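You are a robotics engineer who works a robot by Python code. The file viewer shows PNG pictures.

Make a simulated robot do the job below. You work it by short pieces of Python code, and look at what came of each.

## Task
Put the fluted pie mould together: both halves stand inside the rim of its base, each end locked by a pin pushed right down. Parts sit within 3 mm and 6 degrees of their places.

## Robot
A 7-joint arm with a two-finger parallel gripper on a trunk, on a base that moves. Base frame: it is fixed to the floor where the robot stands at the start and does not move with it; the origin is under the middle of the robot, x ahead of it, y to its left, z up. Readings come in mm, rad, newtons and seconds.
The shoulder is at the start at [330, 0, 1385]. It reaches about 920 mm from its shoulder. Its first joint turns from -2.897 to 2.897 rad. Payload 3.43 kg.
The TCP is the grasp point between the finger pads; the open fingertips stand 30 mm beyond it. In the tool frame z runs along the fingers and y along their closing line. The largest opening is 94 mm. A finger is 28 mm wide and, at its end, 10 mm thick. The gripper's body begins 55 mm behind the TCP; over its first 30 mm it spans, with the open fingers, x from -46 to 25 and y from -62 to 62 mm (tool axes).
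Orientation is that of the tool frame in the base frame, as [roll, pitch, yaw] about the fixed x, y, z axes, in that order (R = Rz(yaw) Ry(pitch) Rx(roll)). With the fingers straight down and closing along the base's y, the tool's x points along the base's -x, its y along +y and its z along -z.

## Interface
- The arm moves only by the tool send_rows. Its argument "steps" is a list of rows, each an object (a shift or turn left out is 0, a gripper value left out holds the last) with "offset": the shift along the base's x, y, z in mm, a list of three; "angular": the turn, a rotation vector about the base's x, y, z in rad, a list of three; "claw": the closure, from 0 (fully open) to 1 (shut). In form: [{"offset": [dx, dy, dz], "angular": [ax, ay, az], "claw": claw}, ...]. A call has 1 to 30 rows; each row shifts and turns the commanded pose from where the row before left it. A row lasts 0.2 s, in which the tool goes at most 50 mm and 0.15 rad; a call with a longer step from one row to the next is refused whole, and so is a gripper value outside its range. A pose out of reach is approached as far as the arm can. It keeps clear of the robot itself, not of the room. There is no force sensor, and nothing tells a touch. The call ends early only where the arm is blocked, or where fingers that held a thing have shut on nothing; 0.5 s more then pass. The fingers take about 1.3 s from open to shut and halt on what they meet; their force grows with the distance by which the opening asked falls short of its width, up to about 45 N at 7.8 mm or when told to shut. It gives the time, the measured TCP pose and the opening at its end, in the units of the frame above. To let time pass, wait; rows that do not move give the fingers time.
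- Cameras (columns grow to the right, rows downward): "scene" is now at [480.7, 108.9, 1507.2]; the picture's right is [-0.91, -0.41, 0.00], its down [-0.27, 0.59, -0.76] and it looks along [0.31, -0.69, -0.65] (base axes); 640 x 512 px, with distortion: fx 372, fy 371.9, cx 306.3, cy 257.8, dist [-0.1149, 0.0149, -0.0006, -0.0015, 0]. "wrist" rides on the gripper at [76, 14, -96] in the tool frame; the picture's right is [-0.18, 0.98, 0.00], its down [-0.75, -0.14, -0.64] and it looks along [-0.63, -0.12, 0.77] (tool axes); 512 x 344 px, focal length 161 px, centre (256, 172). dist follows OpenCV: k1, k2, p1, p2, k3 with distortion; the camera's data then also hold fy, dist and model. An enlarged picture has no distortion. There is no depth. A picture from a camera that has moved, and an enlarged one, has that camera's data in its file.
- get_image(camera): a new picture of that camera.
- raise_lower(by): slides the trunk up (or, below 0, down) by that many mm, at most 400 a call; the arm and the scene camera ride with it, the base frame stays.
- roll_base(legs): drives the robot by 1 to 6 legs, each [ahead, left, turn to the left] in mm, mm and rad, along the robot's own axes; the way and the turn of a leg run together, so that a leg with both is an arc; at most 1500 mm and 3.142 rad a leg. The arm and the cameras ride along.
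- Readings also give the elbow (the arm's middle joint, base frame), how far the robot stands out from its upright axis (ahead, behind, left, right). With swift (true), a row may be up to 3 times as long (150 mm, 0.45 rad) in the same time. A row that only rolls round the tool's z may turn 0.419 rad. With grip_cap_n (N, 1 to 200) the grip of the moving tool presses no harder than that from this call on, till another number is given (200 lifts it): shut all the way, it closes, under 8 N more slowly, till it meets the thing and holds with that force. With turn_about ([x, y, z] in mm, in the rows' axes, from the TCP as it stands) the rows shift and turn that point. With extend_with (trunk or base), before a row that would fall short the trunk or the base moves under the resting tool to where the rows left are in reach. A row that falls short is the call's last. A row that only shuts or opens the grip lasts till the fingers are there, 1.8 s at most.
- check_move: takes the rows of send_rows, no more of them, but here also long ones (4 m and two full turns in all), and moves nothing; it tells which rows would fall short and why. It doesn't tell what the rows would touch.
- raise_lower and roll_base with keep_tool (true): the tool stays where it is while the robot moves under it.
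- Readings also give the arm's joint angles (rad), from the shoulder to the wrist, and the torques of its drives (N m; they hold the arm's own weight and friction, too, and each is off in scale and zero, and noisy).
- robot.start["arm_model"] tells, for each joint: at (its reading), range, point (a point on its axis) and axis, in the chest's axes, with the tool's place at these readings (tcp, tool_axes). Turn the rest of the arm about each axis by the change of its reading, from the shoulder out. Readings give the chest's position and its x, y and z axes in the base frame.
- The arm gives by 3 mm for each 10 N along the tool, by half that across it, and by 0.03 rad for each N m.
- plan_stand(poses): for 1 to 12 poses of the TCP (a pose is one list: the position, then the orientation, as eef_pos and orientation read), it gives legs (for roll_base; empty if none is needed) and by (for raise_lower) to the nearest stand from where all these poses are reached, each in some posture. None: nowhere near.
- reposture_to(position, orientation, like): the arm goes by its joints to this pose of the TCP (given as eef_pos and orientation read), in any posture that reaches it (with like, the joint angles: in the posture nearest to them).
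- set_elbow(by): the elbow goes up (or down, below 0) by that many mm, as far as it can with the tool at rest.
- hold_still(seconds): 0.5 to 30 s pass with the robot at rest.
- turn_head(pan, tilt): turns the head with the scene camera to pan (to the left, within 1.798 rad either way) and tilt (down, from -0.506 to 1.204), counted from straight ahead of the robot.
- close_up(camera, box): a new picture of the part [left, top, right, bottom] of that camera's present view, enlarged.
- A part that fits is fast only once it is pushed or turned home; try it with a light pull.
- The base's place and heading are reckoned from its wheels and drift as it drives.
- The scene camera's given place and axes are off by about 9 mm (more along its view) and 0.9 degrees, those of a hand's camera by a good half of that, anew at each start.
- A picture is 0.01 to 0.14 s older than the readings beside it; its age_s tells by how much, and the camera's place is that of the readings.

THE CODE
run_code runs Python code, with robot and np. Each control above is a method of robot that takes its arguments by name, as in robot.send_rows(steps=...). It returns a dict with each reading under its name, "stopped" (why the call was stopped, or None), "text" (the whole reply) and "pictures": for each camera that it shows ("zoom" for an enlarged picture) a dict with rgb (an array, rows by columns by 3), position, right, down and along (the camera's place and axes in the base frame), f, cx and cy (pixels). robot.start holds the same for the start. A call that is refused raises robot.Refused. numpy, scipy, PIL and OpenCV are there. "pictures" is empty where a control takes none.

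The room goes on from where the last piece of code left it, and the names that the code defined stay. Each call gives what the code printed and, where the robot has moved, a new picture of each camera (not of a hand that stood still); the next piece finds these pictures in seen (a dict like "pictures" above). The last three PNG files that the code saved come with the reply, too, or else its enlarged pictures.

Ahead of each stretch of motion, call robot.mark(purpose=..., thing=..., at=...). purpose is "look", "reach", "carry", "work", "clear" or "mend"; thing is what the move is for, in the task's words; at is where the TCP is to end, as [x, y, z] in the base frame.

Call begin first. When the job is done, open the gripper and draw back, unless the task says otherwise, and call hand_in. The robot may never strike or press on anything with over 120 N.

Request:
begin()

```text
The code runs in /workdir/runs/start0.
clock: 0.0
eef_pos: [396.7, -403.7, 1098.7]
orientation: [3.141, -0.001, 3.141]
gripper_width: 94.2
joint angles: [0.454, 0.958, 1.272, 1.923, -1.042, -2.011, -2.162]
joint torques: [0.19, 14.24, -5.49, 3.86, -0.86, -0.15, 0.17]
elbow: [593.4, -167.6, 1180.5]
trunk travel left (down, up): [-580.0, 30.0]
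robot x, y, heading: [0.8, -4.0, 0.001]
stands out: [677.0, 450.0, 290.0, 495.0]
chest position: [330.8, -0.7, 1384.5]
chest axes: [[1.0, 0.0, -0.0002], [0.0, 1.0, 0.0001], [0.0002, -0.0001, 1.0]]
head pan, tilt: [-1.15, 0.709]
at 0 s; pictures: scene, wrist
```

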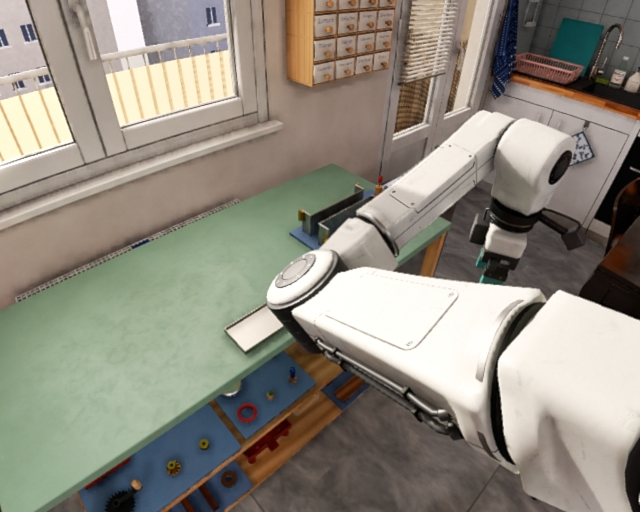

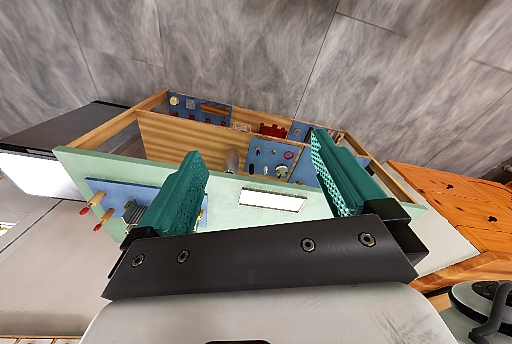

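```python
print(robot.start.keys())
print(robot.start['arm_model'])
for k,v in robot.start['pictures'].items():
    print(k,{a:b for a,b in v.items() if a!='rgb'})
r=robot.close_up(camera='scene',box=[270,150,430,278])
r2=robot.close_up(camera='wrist',box=[60,150,220,258])
r3=robot.close_up(camera='wrist',box=[190,150,350,258])
print(r['text'])
```

```text
dict_keys(['stopped', 'text', 'clock', 'eef_pos', 'orientation', 'gripper_width', 'joint angles', 'joint torques', 'elbow', 'trunk travel left (down, up)', 'robot x, y, heading', 'stands out', 'chest position', 'chest axes', 'head pan, tilt', 'pictures', 'arm_model'])
{'at': [0.45413, 0.95766, 1.27182, 1.92353, -1.04214, -2.0101, -2.16194], 'range': [[-2.86234, 2.86234], [-1.15192, 2.16421], [-2.56563, 2.56563], [0.03491, 2.56563], [-2.86234, 2.86234], [-2.00713, 2.00713], [-3.00197, 3.00197]], 'point': [[-0.2, 0.1, 100.3], [-0.2, 0.1, 0.3], [81.6, -39.8, -63.8], [262.5, -168.0, -204.1], [231.8, -271.9, -176.5], [65.2, -404.1, -81.5], [65.3, -404.0, -151.5]], 'axis': [[0.0002, -0.0001, -1.0], [-0.4387, -0.8986, 0.0], [0.735, -0.3589, -0.5753], [-0.6233, -0.0235, -0.7817], [-0.5045, -0.7516, 0.4249], [-0.8303, 0.5573, 0.0], [0.0003, 0.0003, -1.0]], 'slides': [False, False, False, False, False, False, False], 'tcp': [65.3, -404.0, -286.5], 'tool_axes': [[-1.0, 0.0, -0.0003], [0.0, 1.0, 0.0003], [0.0003, 0.0003, -1.0]]}
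scene {'position': array([ 480.7,  108.9, 1507.2]), 'right': array([-9.129e-01, -4.082e-01,  1.000e-04]), 'down': array([-0.2659,  0.5944, -0.759 ]), 'along': array([ 0.3098, -0.6929, -0.6511]), 'f': 372.0, 'cx': 306.3, 'cy': 257.8, 'fy': 371.9, 'dist': array([-0.1149,  0.0149, -0.0006, -0.0015,  0.    ]), 'model': 'radial', 'age_s': 0.021}
wrist {'position': array([ 318.3, -390.1, 1194.1]), 'right': array([ 0.1843,  0.9829, -0.0012]), 'down': array([ 0.7536, -0.1406,  0.6421]), 'along': array([ 0.631 , -0.1193, -0.7666]), 'f': 161.1, 'cx': 256.0, 'cy': 172.0, 'age_s': 0.037}
3.91 times; it has an f, cx and cy of its own
at 0 s; pictures: 002_zoom.png, 003_zoom.png, 004_zoom.png
```

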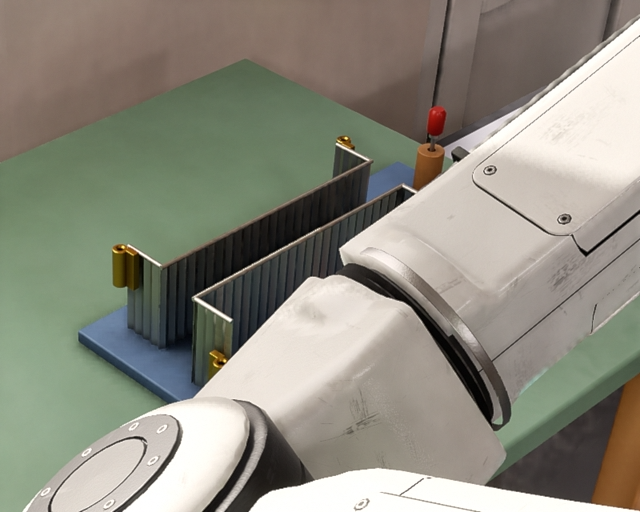

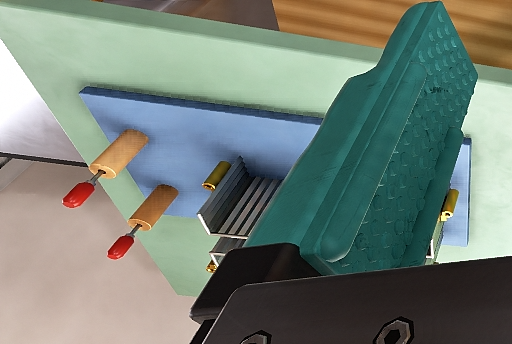

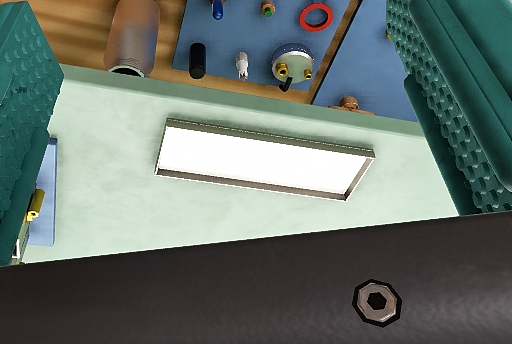

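```python
import cv2
from PIL import Image, ImageDraw
from scipy.spatial.transform import Rotation as Rot
np.set_printoptions(precision=2,suppress=True,linewidth=160)
def ray(p,u,v):
    if p.get('dist') is not None:
        K=np.array([[p['f'],0,p['cx']],[0,p.get('fy',p['f']),p['cy']],[0,0,1]])
        x,y=cv2.undistortPointsIter(np.array([[[u,v]]],float),K,np.array(p['dist'],float),None,None,(3,100,1e-9))[0,0]
    else:
        x=(u-p['cx'])/p['f'];y=(v-p['cy'])/p.get('fy',p['f'])
    d=np.array(p['along'])+x*np.array(p['right'])+y*np.array(p['down'])
    return np.array(p['position'],float),d/np.linalg.norm(d)
def onz(p,u,v,z):
    o,d=ray(p,u,v);return o+d*(z-o[2])/d[2]
def proj(p,X):
    X=np.atleast_2d(np.array(X,float))-np.array(p['position'])
    c=np.stack([X@p['right'],X@p['down'],X@p['along']],1)
    K=np.array([[p['f'],0,p['cx']],[0,p.get('fy',p['f']),p['cy']],[0,0,1]],float)
    d=np.array(p['dist'],float) if p.get('dist') is not None else np.zeros(5)
    return cv2.projectPoints(c,np.zeros(3),np.zeros(3),K,d)[0][:,0]
def tri(*obs):
    A=np.zeros((3,3));b=np.zeros(3);R=[]
    for p,u,v in obs:
        o,d=ray(p,u,v);M=np.eye(3)-np.outer(d,d);A+=M;b+=M@o;R.append((o,M))
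    X=np.linalg.solve(A,b)
    return X,[round(float(np.linalg.norm(M@(X-o))),1) for o,M in R]
S0=robot.start['pictures']['scene'];W0=robot.start['pictures']['wrist']
Z1=r['pictures']['zoom'];Z2=r2['pictures']['zoom'];Z3=r3['pictures']['zoom']
print({a:b for a,b in Z1.items() if a!='rgb'})
print('pin far',tri((Z1,437,108),(Z2,113,256)))
print('board corner far left', tri((Z1,79,332),(Z2,468,246)))
print('base far left',tri((S0,224,328),(Z3,346,199)))
print('base near left',tri((S0,246,351),(Z3,374,156)))
print('table far right corner',tri((Z1,245,59),(Z2,178,294)))
print('table near right corner',tri((S0,451,222),(W0,53,150)))
r4=robot.close_up(camera='scene',box=[200,280,306,365])
```

```text
{'position': array([ 480.7,  108.9, 1507.2]), 'right': array([-0.91, -0.41,  0.  ]), 'down': array([-0.27,  0.59, -0.76]), 'along': array([ 0.31, -0.69, -0.65]), 'f': 1454.4, 'cx': 143.7, 'cy': 431.6, 'age_s': 0.021}
pin far (array([  711.21, -1020.18,   904.9 ]), [2.1, 2.1])
board corner far left (array([ 910.08, -724.21,  807.49]), [1.6, 1.6])
base far left (array([ 890.81, -323.87,  797.78]), [2.8, 2.8])
base near left (array([ 808.81, -289.54,  798.75]), [1.2, 1.2])
table far right corner (array([  962.92, -1229.02,   804.72]), [2.8, 2.8])
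table near right corner (array([ 448.87, -981.18,  818.29]), [0.6, 0.6])
at 0 s; pictures: 005_zoom.png
```

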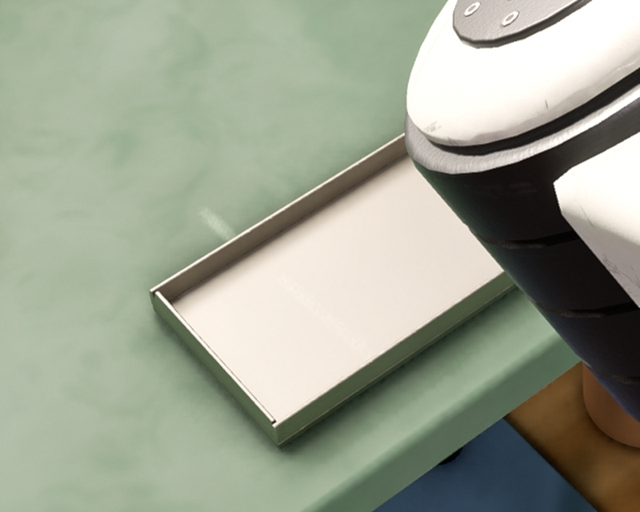

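```python
for n,(u,v) in dict(nr=(451,222),e1=(290,333),e2=(200,400),e3=(38,508),fr=(332,164),f2=(0,308)).items(): print(n,onz(S0,u,v,795))
for n,(u,v) in dict(nr=(53,150),nl=(428,209)).items(): print('w',n,onz(W0,u,v,795))
for n,(u,v) in dict(a=(165,125),b=(374,156),c=(346,199),d=(155,174)).items(): print('base',n,onz(Z3,u,v,805))
for n,(u,v) in dict(a=(80,94),b=(471,142),c=(468,246),d=(150,215)).items(): print('board',n,onz(Z2,u,v,805))
for n,(u,v) in dict(a=(68,205),b=(113,256)).items(): print('pin',n,onz(Z2,u,v,905))
for n,(u,v) in dict(a=(129,246),b=(162,267),c=(372,161),d=(336,144),e=(231,320),f=(193,298),g=(403,184)).items(): print('half',n,onz(Z1,u,v,872))
Image.fromarray(W0['rgb']).resize((1536,1032),Image.LANCZOS).save('w.png')
Image.fromarray(S0['rgb']).resize((1280,1024),Image.LANCZOS).save('s.png')
```

```text
nr [  447.78 -1019.23   795.  ]
e1 [ 742.36 -381.12  795.  ]
e2 [ 835.5  -145.99  795.  ]
e3 [973.41 163.68 795.  ]
fr [  968.35 -1247.22   795.  ]
f2 [1496.16 -114.67  795.  ]
w nr [  456.76 -1016.59   795.  ]
w nl [962.13 187.45 795.  ]
base a [ 705.81 -514.56  805.  ]
base b [ 799.45 -290.64  805.  ]
base c [ 876.35 -323.81  805.  ]
base d [ 784.94 -546.47  805.  ]
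board a [  567.07 -1009.45   805.  ]
board b [ 710.17 -640.32  805.  ]
board c [ 911.57 -724.33  805.  ]
board d [  766.56 -1102.57   805.  ]
pin a [ 623.09 -983.31  905.  ]
pin b [  708.93 -1015.06   905.  ]
half a [ 885.22 -767.41  872.  ]
half b [ 849.78 -751.19  872.  ]
half c [ 749.76 -971.93  872.  ]
half d [ 787.11 -987.06  872.  ]
half e [ 775.78 -708.61  872.  ]
half f [ 812.06 -722.92  872.  ]
half g [ 714.77 -946.22  872.  ]
at 0 s; pictures: w.png, s.png
```

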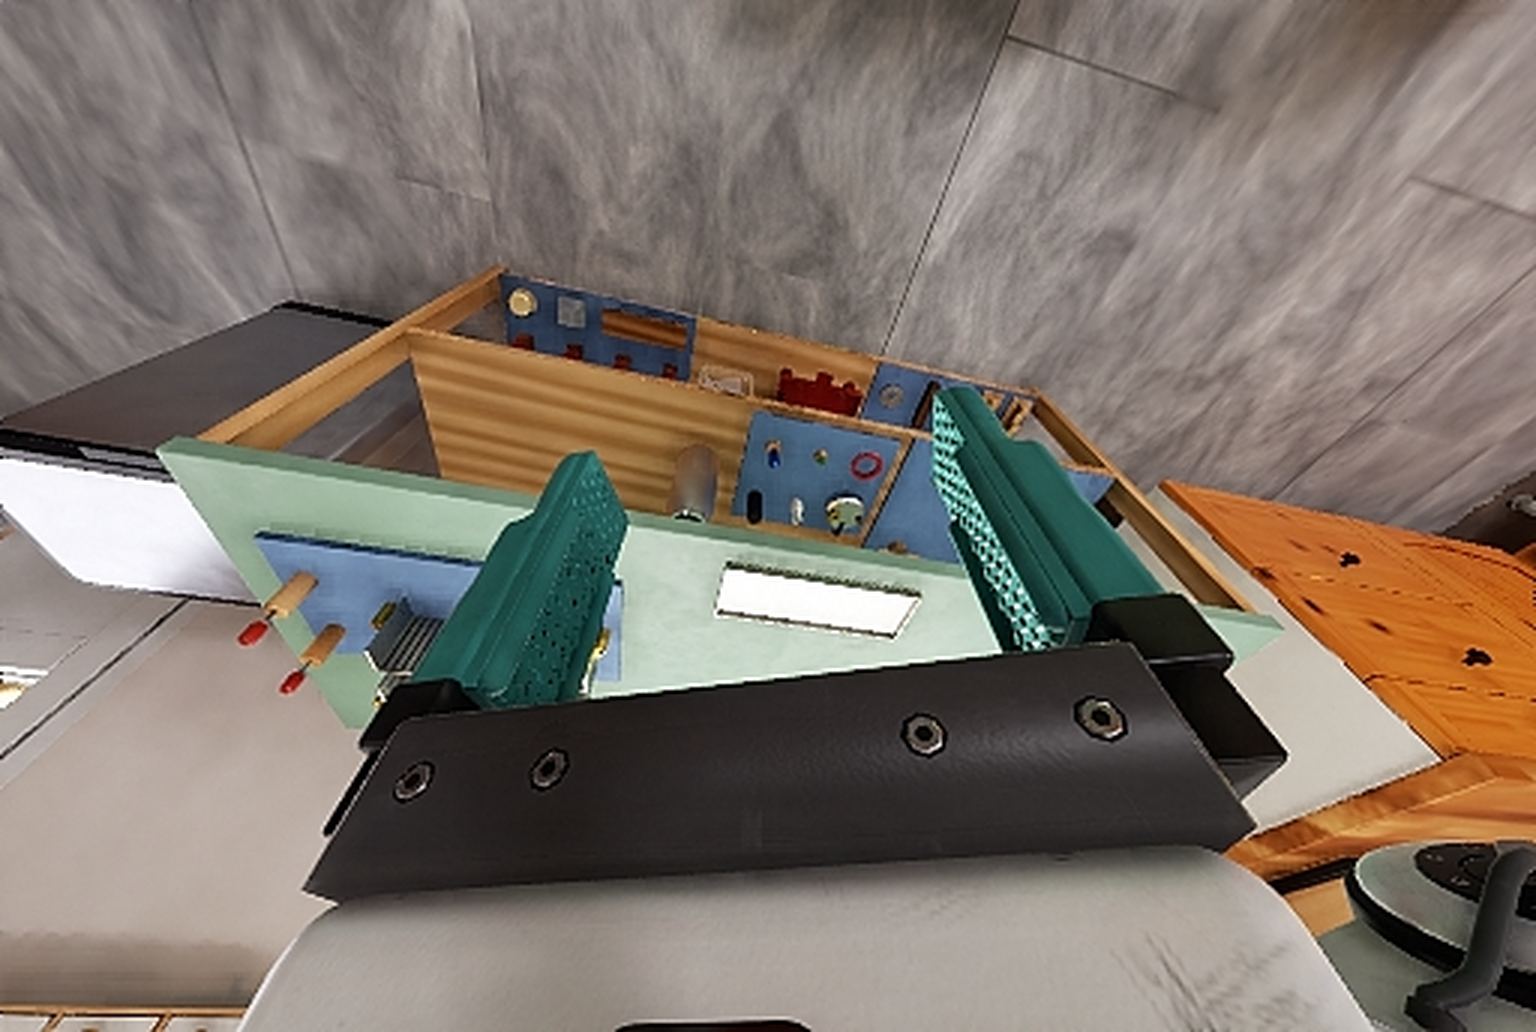

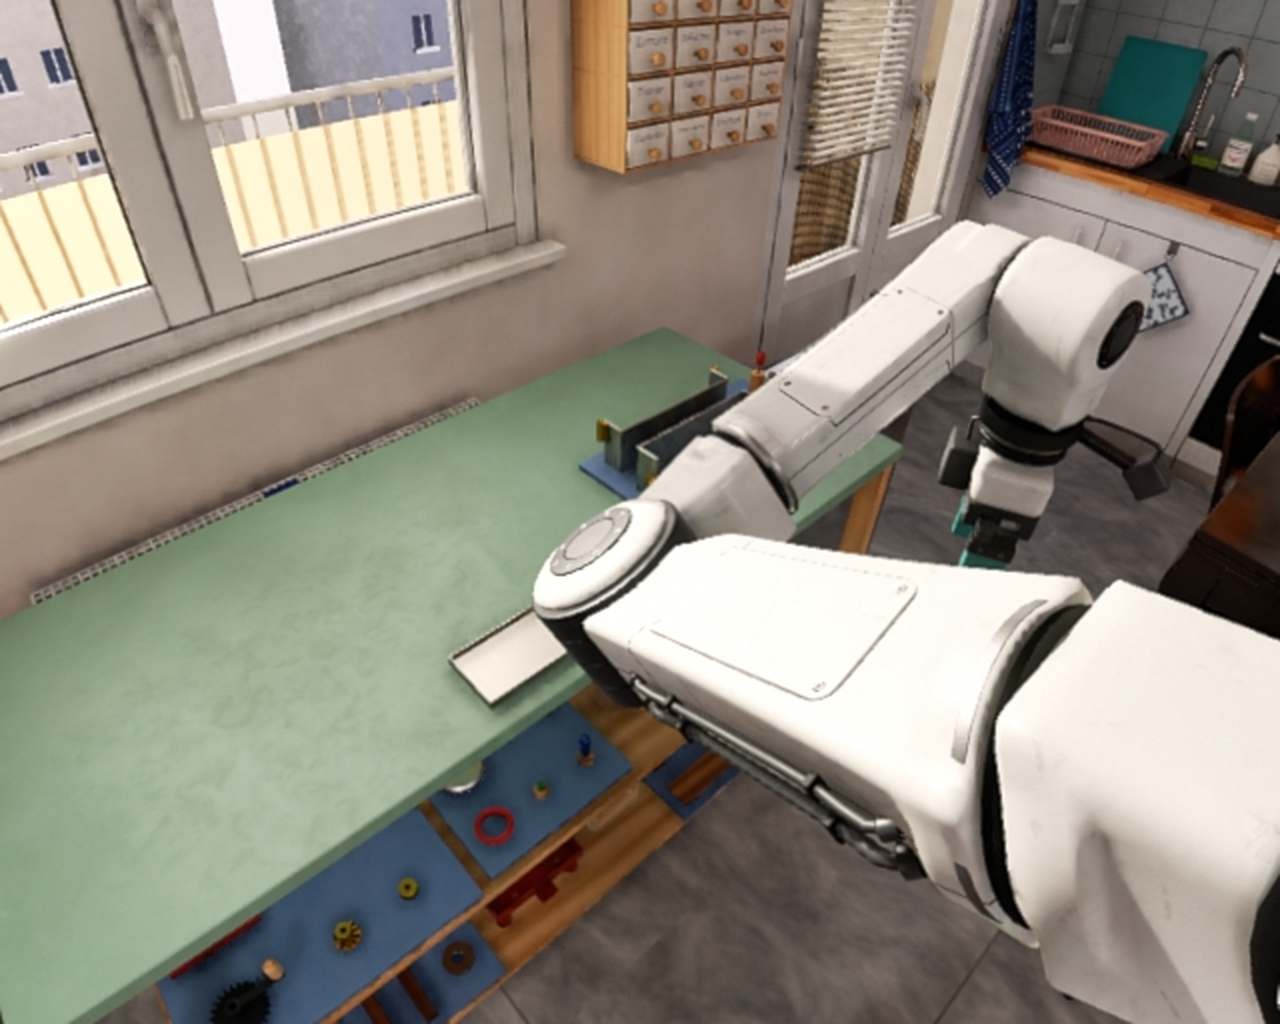

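```python
from scipy.optimize import least_squares
AM=robot.start['arm_model'];q0=np.array(AM['at']);RG=np.array(AM['range'])
def fk(q):
    R=np.eye(3);t=np.zeros(3);pts=[]
    for i in range(7):
        p=np.array(AM['point'][i]);a=np.array(AM['axis'][i]);a/=np.linalg.norm(a)
        pts.append(R@p+t)
        Ri=Rot.from_rotvec(a*(q[i]-q0[i])).as_matrix()
        t=R@(p-Ri@p)+t;R=R@Ri
    return R@np.array(AM['tcp'])+t,R@np.array(AM['tool_axes']).T,np.array(pts)
print(fk(np.zeros(7)))
def Rdown(ang):
    x=np.array([np.cos(ang),np.sin(ang),0]);z=np.array([0,0,-1.]);return np.stack([x,np.cross(z,x),z],1)
def ik(p,R,qs,j3=None):
    def f(q):
        a,b,_=fk(q)
        return np.r_[a-p,300*Rot.from_matrix(b@R.T).as_rotvec(),0.05*(q-qs),0 if j3 is None else 20*(q[2]-j3)]
    s=least_squares(f,np.clip(qs,RG[:,0]+1e-3,RG[:,1]-1e-3),bounds=(RG[:,0],RG[:,1]))
    return s.x,np.linalg.norm(s.fun[:6])
th=-0.405;A=np.array([np.cos(th),np.sin(th),0]);L=np.array([-np.sin(th),np.cos(th),0]);Z=np.array([0,0,1.])
pts=dict(h1=(1033,-461,870),h2up=(1077,-470,980),base=(893,-68,860),baseup=(893,-68,980),eL=(893,62,980),eR=(893,-198,980),p2=(1055,-648,910),p2up=(1055,-648,1000))
for sh in [(580,-330,1385),(560,-330,1285)]:
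  S=sh[0]*A+sh[1]*L+sh[2]*Z;print('shoulder',S)
  for j3 in (1.2,0,-1.2):
    print(' j3',j3)
    for n,(a,l,z) in pts.items():
        q,e=ik(a*A+l*L+z*Z-S,Rdown(th-np.pi/2),np.array([0.4,0.8,j3,1.5,-j3*0.8,-1.5,-1.5]),j3)
        print('   ',n,q,round(e,1),'elbow',fk(q)[2][3]+S)
for uv in [(580,295),(640,215)]: print(onz(S0,*uv,750))
o=Rot.from_matrix(Rdown(th-np.pi/2)).as_euler('xyz')
print(robot.plan_stand(poses=[list(a*A+l*L+z*Z)+list(o) for a,l,z in pts.values()])['text'])
```

```text
(array([  -0.4 ,  -64.57, -904.79]), array([[-1.,  0.,  0.],
       [ 0.,  1., -0.],
       [-0., -0., -1.]]), array([[  -0.2 ,    0.1 ,  100.3 ],
       [  -0.2 ,    0.09,    0.3 ],
       [  -0.26,    0.11, -111.02],
       [  37.29,    0.14, -370.7 ],
       [  -0.23,    0.13, -476.02],
       [  -0.29,  -64.55, -699.79],
       [  -0.38,  -64.53, -769.79]]))
shoulder [ 403.05 -531.83 1385.  ]
 j3 1.2
    h1 [-0.17  0.6   1.2   1.4  -0.56 -1.63 -2.16] 0.0 elbow [ 626.4  -528.79 1086.86]
    h2up [-0.08  0.87  1.2   1.41 -0.81 -1.74 -2.29] 0.0 elbow [ 696.36 -543.67 1155.6 ]
    base [-1.39  0.32  1.2   1.65 -0.3  -1.76 -1.01] 0.0 elbow [ 459.89 -411.44 1036.99]
    baseup [-1.32  0.54  1.2   1.86 -0.56 -2.01 -1.25] 0.0 elbow [ 487.26 -343.28 1074.82]
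    eL [-1.28  0.83  1.2   1.47 -0.78 -1.77 -1.12] 0.0 elbow [ 516.22 -270.09 1145.05]
    eR [-1.31  0.57  1.52  2.06 -0.63 -2.01 -1.67] 0.6 elbow [ 490.87 -347.24 1073.44]
    p2 [ 0.42  0.92  1.2   0.98 -0.84 -1.47 -2.48] 0.0 elbow [ 666.   -687.79 1172.12]
    p2up [ 0.37  1.02  1.2   1.16 -0.92 -1.65 -2.56] 0.0 elbow [ 692.03 -680.38 1202.74]
 j3 0
    h1 [ 0.55  0.28  0.    1.51 -0.   -1.79 -1.71] 0.0 elbow [ 520.73 -603.75 1038.94]
    h2up [ 0.41  0.49  0.21  1.54 -0.11 -2.01 -1.8 ] 3.6 elbow [ 589.68 -620.92 1075.16]
    base [-0.45  0.1  -0.    1.72  0.   -1.82 -0.72] 0.0 elbow [ 470.48 -499.01 1020.06]
    baseup [-1.31  0.53  1.18  1.85 -0.54 -2.01 -1.23] 3.5 elbow [ 487.66 -348.32 1071.92]
    eL [-0.91  0.49  0.41  1.57 -0.21 -2.01 -0.71] 4.8 elbow [ 539.32 -380.07 1073.19]
    eR [-0.18 -0.07 -0.02  2.19 -0.03 -2.01 -0.98] 45.7 elbow [ 414.11 -528.99 1012.59]
    p2 [ 0.88  0.59  0.    1.15 -0.   -1.74 -2.05] 0.0 elbow [ 553.92 -714.9  1097.77]
    p2up [ 0.88  0.64  0.    1.34 -0.   -1.98 -2.05] 0.0 elbow [ 562.57 -725.4  1109.56]
 j3 -1.2
    h1 [ 1.44  0.42 -1.2   1.6   0.4  -1.75 -1.36] 0.0 elbow [ 459.46 -688.89 1051.91]
    h2up [ 1.37  0.68 -1.2   1.7   0.67 -1.9  -1.18] 0.0 elbow [ 485.25 -764.11 1105.54]
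    base [ 0.62  0.17 -1.2   1.75  0.16 -1.81 -0.55] 0.0 elbow [ 485.6  -547.33 1022.03]
    baseup [ 0.79  0.57 -1.56  2.09  0.64 -2.01 -0.09] 0.9 elbow [ 570.77 -646.86 1072.88]
    eL [ 0.23  0.64 -1.2   1.75  0.64 -1.94 -0.01] 0.0 elbow [ 636.43 -549.91 1095.19]
    eR [ 1.35  0.61 -1.88  2.3   0.64 -2.01 -0.27] 1.4 elbow [ 481.21 -721.32 1073.9 ]
    p2 [ 1.53  0.77 -1.2   1.3   0.7  -1.62 -1.58] 0.0 elbow [ 447.99 -797.   1127.15]
    p2up [ 1.59  0.86 -1.2   1.5   0.81 -1.8  -1.48] 0.0 elbow [ 432.88 -822.67 1154.  ]
shoulder [ 384.67 -523.95 1285.  ]
 j3 1.2
    h1 [-0.14  0.79  1.2   1.51 -0.74 -1.78 -2.28] 0.0 elbow [ 658.74 -519.43 1032.71]
    h2up [-0.05  1.08  1.2   1.42 -1.01 -1.82 -2.37] 0.0 elbow [ 719.8  -542.15 1123.23]
    base [-1.26  0.56  1.2   1.77 -0.55 -1.94 -1.27] 0.0 elbow [ 481.42 -337.56  977.19]
    baseup [-1.2   0.9   1.24  1.87 -0.96 -2.01 -1.58] 0.1 elbow [ 526.96 -258.58 1065.39]
    eL [-1.22  1.04  1.2   1.51 -1.   -1.86 -1.27] 0.0 elbow [ 529.33 -227.88 1110.8 ]
    eR [-1.05  0.91  1.39  2.08 -1.03 -2.01 -2.01] 0.2 elbow [ 563.34 -283.44 1063.39]
    p2 [ 0.39  1.07  1.2   1.08 -0.96 -1.63 -2.52] 0.0 elbow [ 678.17 -681.77 1118.41]
    p2up [ 0.37  1.2   1.2   1.17 -1.08 -1.75 -2.6 ] 0.0 elbow [ 699.57 -683.   1165.16]
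 j3 0
    h1 [ 0.3   0.43  0.33  1.61 -0.15 -2.01 -1.83] 5.4 elbow [ 558.86 -590.67  962.55]
    h2up [ 0.05  0.89  0.87  1.46 -0.71 -2.01 -2.21] 2.5 elbow [ 685.12 -568.3  1069.24]
    base [-1.14  0.39  0.93  1.8  -0.35 -2.01 -1.07] 6.3 elbow [ 479.51 -390.19  950.42]
    baseup [-1.19  0.9   1.24  1.86 -0.96 -2.01 -1.58] 1.8 elbow [ 526.89 -259.57 1064.15]
    eL [ 0.27  0.9  -1.23  1.86  0.96 -2.01  0.16] 2.3 elbow [ 680.85 -570.36 1063.83]
    eR [-0.16 -0.02 -0.03  2.3  -0.07 -2.01 -1.02] 112.1 elbow [ 414.05 -518.01  913.63]
    p2 [ 0.87  0.7   0.    1.27 -0.   -1.96 -2.03] 0.0 elbow [ 557.19 -726.73 1024.42]
    p2up [ 0.53  0.94  0.64  1.24 -0.57 -2.01 -2.38] 2.5 elbow [ 647.06 -705.08 1092.3 ]
 j3 -1.2
    h1 [ 1.41  0.59 -1.2   1.77  0.59 -1.94 -1.2 ] 0.0 elbow [ 453.58 -732.81  984.28]
    h2up [ 1.35  0.92 -1.2   1.78  0.95 -1.99 -1.  ] 0.0 elbow [ 484.   -812.32 1070.98]
    base [ 0.72  0.46 -1.41  1.98  0.5  -2.01 -0.27] 0.9 elbow [ 535.83 -607.55  954.94]
    baseup [ 0.72  0.92 -1.48  2.22  1.06 -2.01  0.18] 0.4 elbow [ 632.17 -691.44 1062.55]
    eL [ 0.28  0.9  -1.24  1.87  0.96 -2.01  0.17] 0.1 elbow [ 681.72 -571.9  1065.33]
    eR [ 1.16  0.93 -1.63  2.43  1.09 -2.01  0.02] 0.7 elbow [ 537.71 -780.32 1062.15]
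    p2 [ 1.54  0.92 -1.2   1.44  0.86 -1.78 -1.47] 0.0 elbow [ 429.6  -825.53 1070.81]
    p2up [ 1.57  1.07 -1.2   1.56  1.04 -1.89 -1.36] 0.0 elbow [ 420.   -856.   1119.59]
[  24.14 -874.63  750.  ]
[ -302.08 -1502.33   750.  ]
legs: [[225.0, -525.0, 0.0]]
by: 0.0
at 0 s; pictures: scene, wrist
```

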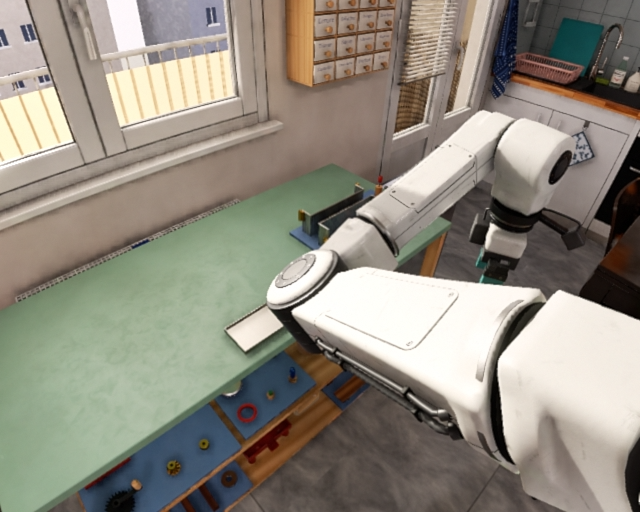

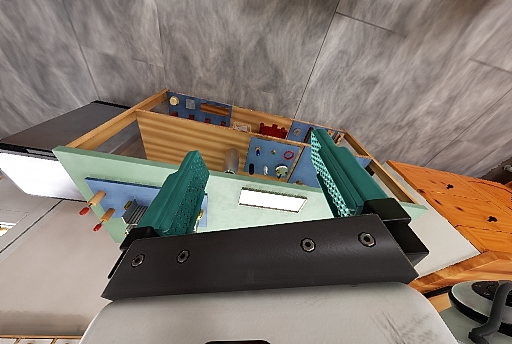

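```python
robot.mark(purpose='look',thing='pie mould parts',at=[396.7,-403.7,1098.7])
r=robot.turn_head(pan=-0.35,tilt=1.1)
print(r['text'])
p=robot.get_image(camera='scene')['pictures']['scene'];S1=p
print({a:b for a,b in p.items() if a!='rgb'})
```

```text
clock: 1.5
eef_pos: [396.7, -403.7, 1098.7]
orientation: [3.141, -0.001, 3.141]
gripper_width: 94.2
joint angles: [0.454, 0.958, 1.272, 1.923, -1.042, -2.011, -2.162]
joint torques: [-0.18, 14.34, -5.3, 3.84, -0.96, -0.12, 0.16]
elbow: [593.4, -167.6, 1180.5]
trunk travel left (down, up): [-580.0, 30.0]
robot x, y, heading: [0.8, -4.0, 0.001]
stands out: [677.0, 450.0, 290.0, 495.0]
chest position: [330.8, -0.7, 1384.5]
chest axes: [[1.0, 0.0, -0.0002], [0.0, 1.0, 0.0001], [0.0002, -0.0001, 1.0]]
head pan, tilt: [-0.351, 1.1]
{'position': array([ 507. ,  171.3, 1475. ]), 'right': array([-0.34, -0.94,  0.  ]), 'down': array([-0.84,  0.31, -0.45]), 'along': array([ 0.43, -0.16, -0.89]), 'f': 372.0, 'cx': 306.3, 'cy': 257.8, 'fy': 371.9, 'dist': array([-0.11,  0.01, -0.  , -0.  ,  0.  ]), 'model': 'radial', 'age_s': 0.022}
at 2 s; pictures: scene, wrist
```

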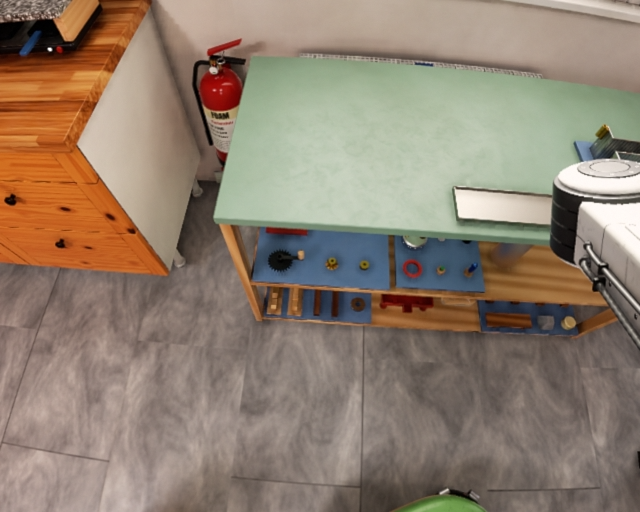

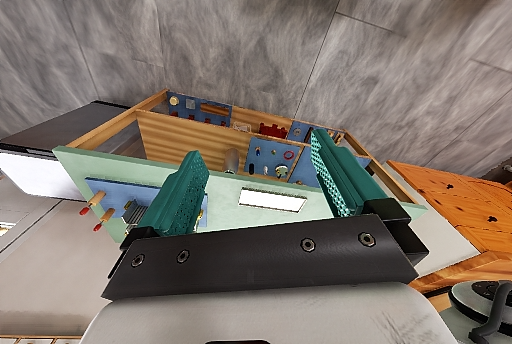

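```python
tgt=(230*A-315*L)[:2]-np.array([0.8,-4.0]);t=th-0.001
V=np.array([[np.sin(t),-(1-np.cos(t))],[1-np.cos(t),np.sin(t)]])/t
leg=np.linalg.solve(V,tgt);print(leg)
robot.mark(purpose='reach',thing='first half of the mould',at=list(626*A-715*L+1099*Z))
r=robot.roll_base(legs=[[float(leg[0]),float(leg[1]),float(t)]])
print(r['text'])
```

```text
[ 161.64 -353.41]
clock: 3.9
eef_pos: [274.9, -916.5, 1097.8]
orientation: [3.138, 0.001, 2.714]
gripper_width: 94.2
joint angles: [0.456, 0.958, 1.272, 1.923, -1.042, -2.011, -2.162]
joint torques: [-0.39, 14.1, -5.24, 4.01, -0.92, -0.05, 0.17]
elbow: [550.3, -785.4, 1182.2]
trunk travel left (down, up): [-580.0, 30.0]
robot x, y, heading: [82.9, -385.8, -0.426]
stands out: [677.0, 450.0, 334.0, 495.0]
chest position: [384.0, -521.3, 1384.6]
chest axes: [[0.9094, -0.4159, -0.0002], [0.4159, 0.9094, 0.0], [0.0002, -0.0001, 1.0]]
head pan, tilt: [-0.351, 1.1]
at 4 s; pictures: scene, wrist
```

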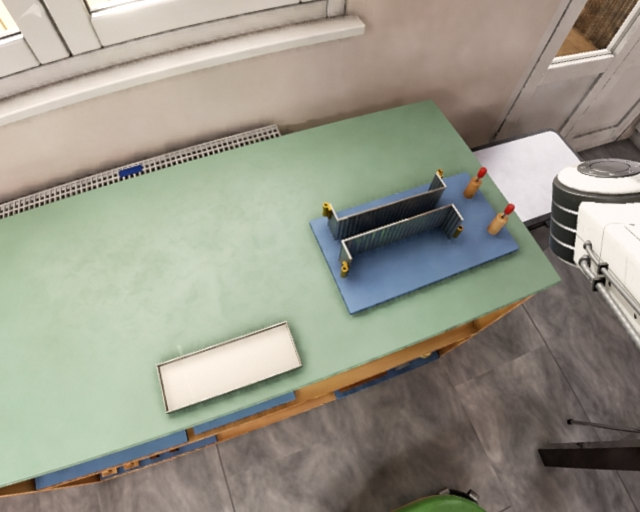

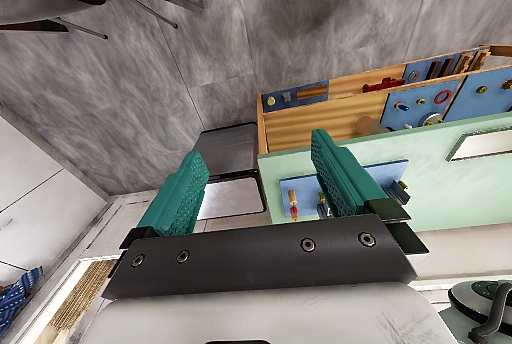

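```python
np.set_printoptions(precision=3,suppress=True,linewidth=170)
ST={}  # stations
def zoom(cam,cx,cy,w):
    h=w*(512/640 if cam=='scene' else 344/512)
    W,H=(640,512) if cam=='scene' else (512,344)
    l=min(max(cx-w/2,0),W-w);t=min(max(cy-h/2,0),H-h)
    return robot.close_up(camera=cam,box=[int(round(l)),int(round(t)),int(round(l+w)),int(round(t+h))])['pictures']['zoom']
R2=r;S2=seen['scene'];W2=seen['wrist']
sa=zoom('scene',350,240,106);sb=zoom('scene',468,203,106);sc=zoom('scene',230,367,160)
```

```text
at 4 s; pictures: 013_zoom.png, 014_zoom.png, 015_zoom.png
```

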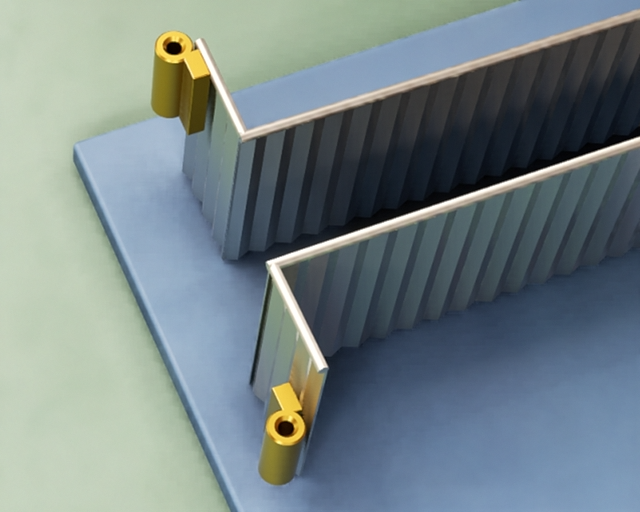

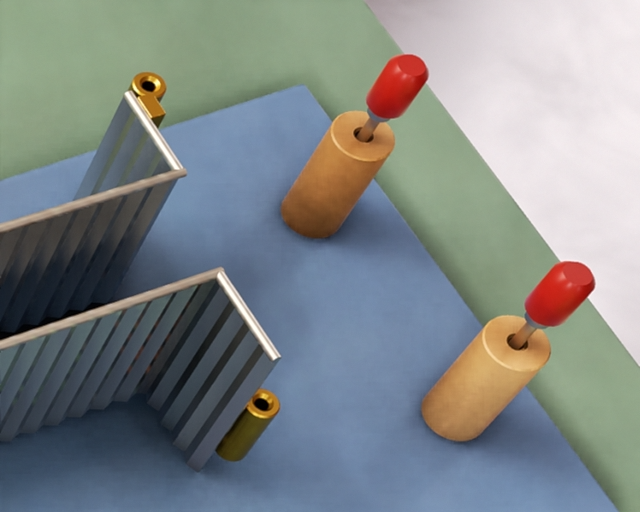

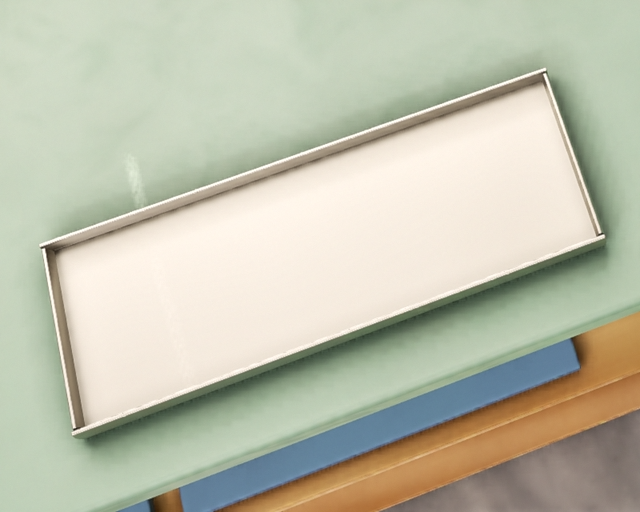

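```python
sd=zoom('scene',180,385,106);se=zoom('scene',280,350,106)
wa=zoom('wrist',308,200,85)
```

```text
at 4 s; pictures: 016_zoom.png, 017_zoom.png, 018_zoom.png
```

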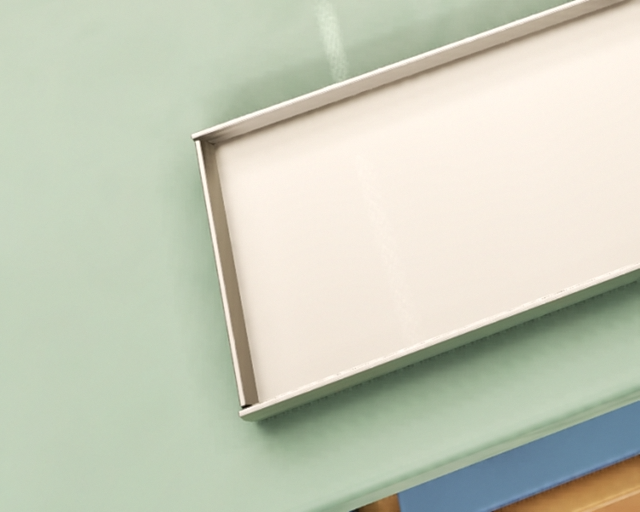

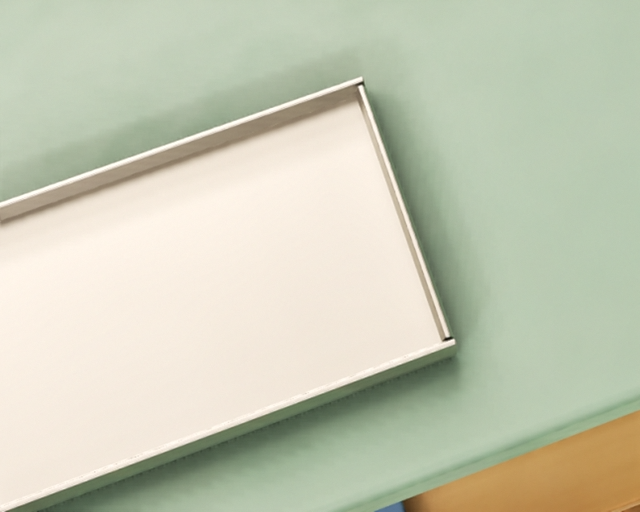

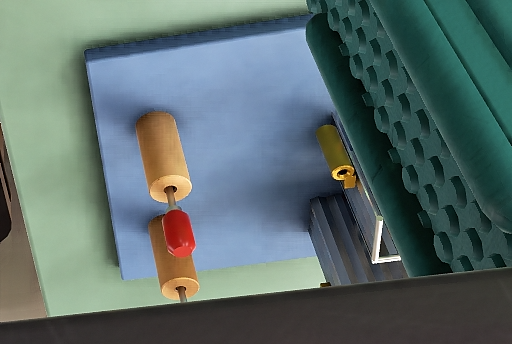

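```python
wb=zoom('wrist',390,185,85);wc=zoom('wrist',470,143,85)
```

```text
at 4 s; pictures: 019_zoom.png, 020_zoom.png
```

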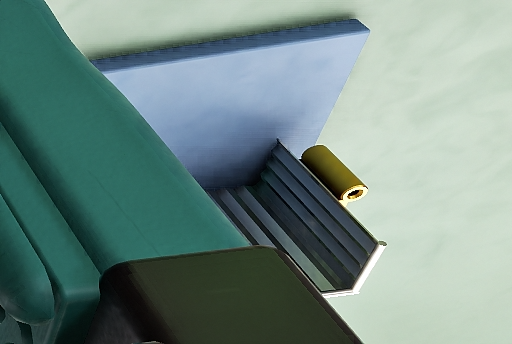

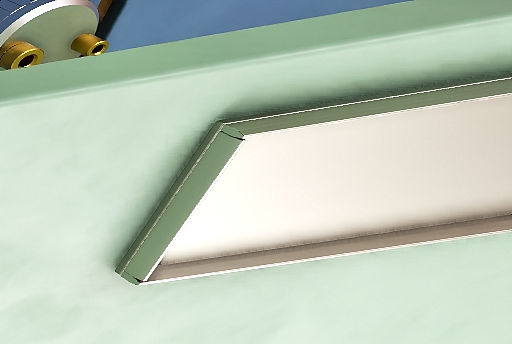

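```python
TM=np.stack([A,L,Z]); T=lambda X:TM@np.array(X); B=lambda v:TM.T@np.array(v,float)
def show(n,*o):
    X,e=tri(*o);print(n,T(X),e);return X
show('k1L',(sa,285.5,427),(wb,354.5,192.5))
show('k1R',(sb,263.5,403.5),(wa,342,172.5))
show('h1 endL',(sa,324,370),(wb,383,243))
show('h1 corL',(sa,273,265),(wb,355,292))
show('h1 endR',(sb,276,358),(wa,379,218))
show('h1 corR',(sb,221,272),(wa,375,261))
show('holder1',(sb,518,341),(wa,170.5,189.5))
show('holder2',(sb,364,134),(wa,181,289))
show('pin1 top',(sb,574,276),(wa,181,247))
show('base NR',(se,455,341),(wc,243,135))
show('base FR',(se,363,79),(wc,138,284))
show('board FR',(sb,304,86),(wa,122,280))
for z in (808,):
  for n,o in dict(FL=(sd,193,136),NL=(sd,240,412),FR=(se,363,79),NR=(se,455,341)).items(): print(n,T(onz(*o,z)))
for z in (872,):
  for n,o in dict(h1eL=(sa,324,370),h1cL=(sa,273,265),h1cR=(sb,221,272),h1eR=(sb,276,358),h2eL=(sa,199,40),h2cL=(sa,244,136),h2cR=(sb,181,173),h2eR=(sb,128,93)).items(): print(n,T(onz(*o,z)))
```

```text
k1L [ 989.284 -337.567  845.472] [2.0, 2.0]
k1R [ 984.385 -591.639  850.028] [1.3, 1.3]
h1 endL [ 988.969 -346.653  878.893] [2.1, 2.1]
h1 corL [1027.152 -346.744  879.836] [2.2, 2.2]
h1 endR [ 985.435 -582.897  882.186] [1.8, 1.8]
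h1 corR [1022.112 -582.989  883.908] [2.1, 2.1]
holder1 [ 970.764 -685.873  856.884] [1.5, 1.5]
holder2 [1069.591 -685.902  856.974] [2.7, 2.7]
pin1 top [ 971.718 -687.369  894.273] [1.9, 1.9]
base NR [ 861.363 -202.635  798.695] [1.1, 1.1]
base FR [ 947.355 -204.535  799.388] [1.5, 1.5]
board FR [1127.498 -720.178  806.787] [2.3, 2.3]
FL [952.686  43.567 808.   ]
NL [867.463  45.775 808.   ]
FR [ 946.124 -204.699  808.   ]
NR [ 860.702 -202.543  808.   ]
h1eL [ 993.823 -350.128  872.   ]
h1cL [1033.047 -350.624  872.   ]
h1cR [1029.655 -593.539  872.   ]
h1eR [ 991.218 -591.876  872.   ]
h2eL [1119.732 -362.583  872.   ]
h2cL [1080.012 -361.338  872.   ]
h2cR [1073.041 -603.507  872.   ]
h2eR [1112.706 -604.754  872.   ]
at 4 s; pictures: none, as the robot has not moved
```

```python
def pose(r): return np.array(r['eef_pos'],float),Rot.from_euler('xyz',r['orientation']).as_matrix()
def camR(p): return np.stack([p['right'],p['down'],p['along']],1)
for rr,p in ((robot.start,W0),(R2,W2)):
    P,R=pose(rr);print(rr['eef_pos'],rr['orientation'],R.T@(p['position']-P));print(np.round(R.T@camR(p),4).tolist())
def big(p,name,s=2):
    im=Image.fromarray(p['rgb']);im.resize((im.width*s,im.height*s),Image.BICUBIC).save(name)
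fl=zoom('wrist',175,192,140);fr=zoom('wrist',350,170,140)
big(fl,'a.png');big(fr,'b.png')
```

```text
[396.7, -403.7, 1098.7] [3.141, -0.001, 3.141] [ 78.503  13.61  -95.313]
[[-0.1837, -0.753, -0.6318], [0.983, -0.1398, -0.1194], [0.0016, -0.6429, 0.7659]]
[274.9, -916.5, 1097.8] [3.138, 0.001, 2.714] [ 75.037  12.812 -96.43 ]
[[-0.1853, -0.7546, -0.6295], [0.9827, -0.1416, -0.1196], [0.0011, -0.6408, 0.7677]]
at 4 s; pictures: a.png, b.png
```

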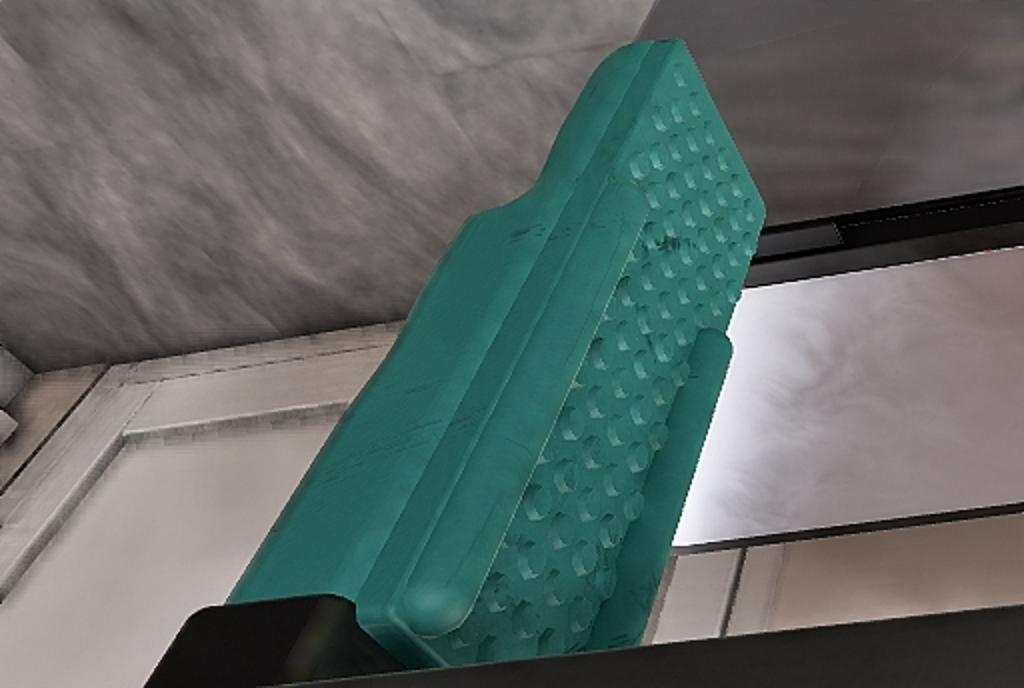

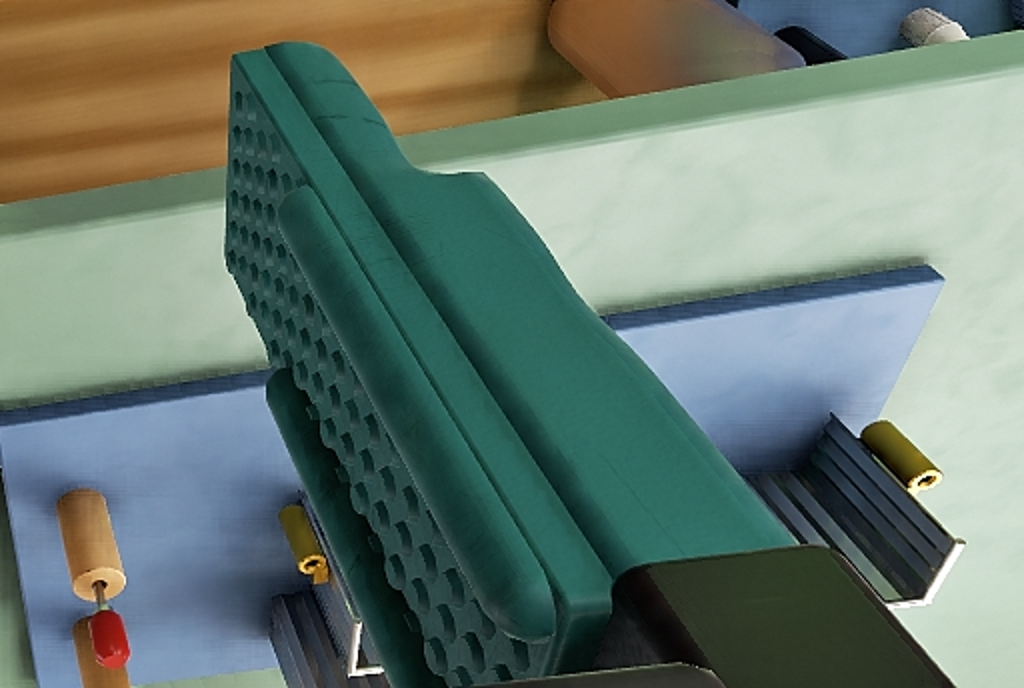

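```python
Rc0=Rot.from_matrix([pose(rr)[1].T@camR(p) for rr,p in ((robot.start,W0),(R2,W2))]).mean().as_matrix();tc0=np.array([76,14,-96.])
def nrm(p,u,v): return np.array([(u-p['cx'])/p['f'],(v-p['cy'])/p['f'],1.])
FT=[(fl,683/2,40/2),(fl,766/2,218/2),(fr,233/2,55/2),(fr,226/2,265/2)]
for o in FT:
    d=Rc0@nrm(*o);print(tc0+d*(30-tc0[2])/d[2])
from scipy.interpolate import CubicSpline, PchipInterpolator
from scipy.spatial.transform import Slerp
CMD=dict(p=np.array(R2['eef_pos'],float),R=Rdown(np.pi-0.428),claw=0.0)
def Rt(yaw=0.): return Rdown(th-np.pi/2+yaw)
def plan(way,R=None,claw=None,step=40.,astep=0.12,blend=30.,ease=True,cl_span=(0,1),r_span=(0,1)):
    # way: list of points in table coordinates; corners are rounded
    P=[CMD['p']]+[B(w) for w in way];pts=[P[0]]
    for i in range(1,len(P)-1):
        a,b,c=P[i-1],P[i],P[i+1];la,lc=np.linalg.norm(a-b),np.linalg.norm(c-b)
        s=b+(a-b)/la*min(blend,la/2);e=b+(c-b)/lc*min(blend,lc/2)
        pts+=[(1-t)**2*s+2*t*(1-t)*b+t*t*e for t in np.linspace(0,1,12)]
    pts=np.array(pts+[P[-1]]);s=np.r_[0,np.cumsum(np.linalg.norm(np.diff(pts,axis=0),axis=1)+1e-9)]
    R=CMD['R'] if R is None else R;rv=Rot.from_matrix(R@CMD['R'].T).as_rotvec()
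    n=int(max(np.ceil(s[-1]/step),np.ceil(np.linalg.norm(rv)/astep/(r_span[1]-r_span[0])),1))
    w=np.ones(n)
    if ease and n>=2: w=np.r_[0.35,0.7,np.ones(max(n-2,0)),0.7,0.3]
    f=np.r_[0,np.cumsum(w)/w.sum()]
    Q=np.stack([np.interp(f*s[-1],s,pts[:,k]) for k in range(3)],1)
    g=np.clip((f-r_span[0])/(r_span[1]-r_span[0]),0,1)
    c1=CMD['claw'] if claw is None else claw
    rows=[dict(offset=[float(x) for x in Q[i+1]-Q[i]],angular=[float(x) for x in rv*(g[i+1]-g[i])],claw=float(CMD['claw']+(c1-CMD['claw'])*np.clip((f[i+1]-cl_span[0])/(cl_span[1]-cl_span[0]),0,1))) for i in range(len(w))]
    return rows,dict(p=P[-1],R=R,claw=c1)
LOG=[]
def report(r):
    P,R=pose(r);w=r['pictures'].get('wrist') or robot.get_image(camera='wrist')['pictures']['wrist']
    Rw=camR(w)@Rc0.T;Pw=np.array(w['position'])-Rw@tc0
    CA=np.array(r['chest axes']).T;a,b,_=fk(np.array(r['joint angles']))
    LOG.append(dict(r=r,w=w,cmd=dict(CMD),P=P,R=R,Pw=Pw,Rw=Rw,fk=(a,b)))
    cp=np.mean([l['r']['chest position'] for l in LOG],0);cp[2]=r['chest position'][2];CA=Rot.from_matrix([np.array(l['r']['chest axes']).T for l in LOG]).mean().as_matrix()
    e=lambda M:T(Rot.from_matrix(M@Rt().T).as_rotvec())*1000
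    print('#',len(LOG)-1,'stopped',r['stopped'],'width',r['gripper_width'],'clock',r['clock'])
    print(' cmd',T(CMD['p']).round(1),e(CMD['R']).round(1));print(' eef',T(P).round(1),e(R).round(1));print(' cam',T(Pw).round(1),e(Rw).round(1));print(' fk ',T(cp+CA@a).round(1),e(CA@b).round(1))
    print(' q',r['joint angles'],'tau',r['joint torques'],'elbow',T(r['elbow']).round(0),'chest',r['chest position'],r['trunk travel left (down, up)'])
def go(way,cap=None,**k):
    rows,new=plan(way,**k)
    kw={} if cap is None else dict(grip_cap_n=cap)
    r=robot.send_rows(steps=rows,**kw);CMD.update(new);report(r);return r
report(R2)
rows,_=plan([(1000,-540,1010)],R=Rt(-0.014),claw=0.65)
print(len(rows),robot.check_move(steps=rows)['text'])
```

```text
[  7.444 -52.837  30.   ]
[-22.507 -53.404  30.   ]
[ 8.392 48.796 30.   ]
[-21.577  48.902  30.   ]
# 0 stopped None width 94.2 clock 3.9
 cmd [ 613.8 -734.  1097.8] [    0.      0.  -1593.8]
 eef [ 613.8 -734.  1097.8] [    3.6     2.  -1593.4]
 cam [ 614.6 -735.3 1098.1] [    3.      3.5 -1594.2]
 fk  [ 613.4 -733.3 1098. ] [    1.9     0.2 -1596.2]
 q [0.456, 0.958, 1.272, 1.923, -1.042, -2.011, -2.162] tau [-0.39, 14.1, -5.24, 4.01, -0.92, -0.05, 0.17] elbow [ 815. -505. 1182.] chest [384.0, -521.3, 1384.6] [-580.0, 30.0]
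16 every row is in reach
at 4 s; pictures: scene, wrist
```

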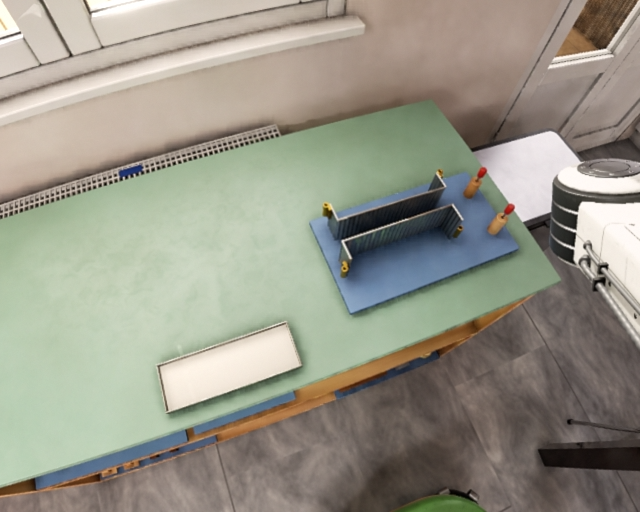

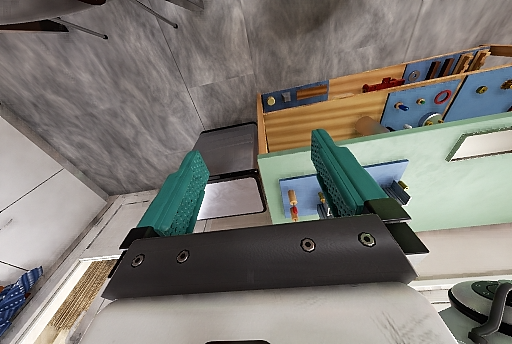

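```python
robot.mark(purpose='reach',thing='first half of the mould (low knuckles)',at=list(B((1027,-467,880))))
r=go([(975,-612,1015)],R=Rt(-0.014),claw=0.7)
W3=LOG[-1]['w'];big(W3,'a.png',2)
```

```text
# 1 stopped None width 29.8 clock 8.1
 cmd [ 975. -612. 1015.] [  0.   0. -14.]
 eef [ 977.5 -613.8 1016.8] [ -5.    2.6 -17.2]
 cam [ 978.7 -615.3 1015.8] [ -3.8   3.  -17.1]
 fk  [ 977.3 -613.  1016.1] [ -4.1   1.3 -18.1]
 q [-0.239, 1.094, 1.449, 1.468, -1.086, -1.628, -2.761] tau [0.32, 18.27, -6.78, 3.53, -1.03, -0.2, 0.18] elbow [ 891. -293. 1217.] chest [384.1, -520.8, 1384.6] [-580.0, 30.0]
at 8 s; pictures: scene, wrist, a.png
```

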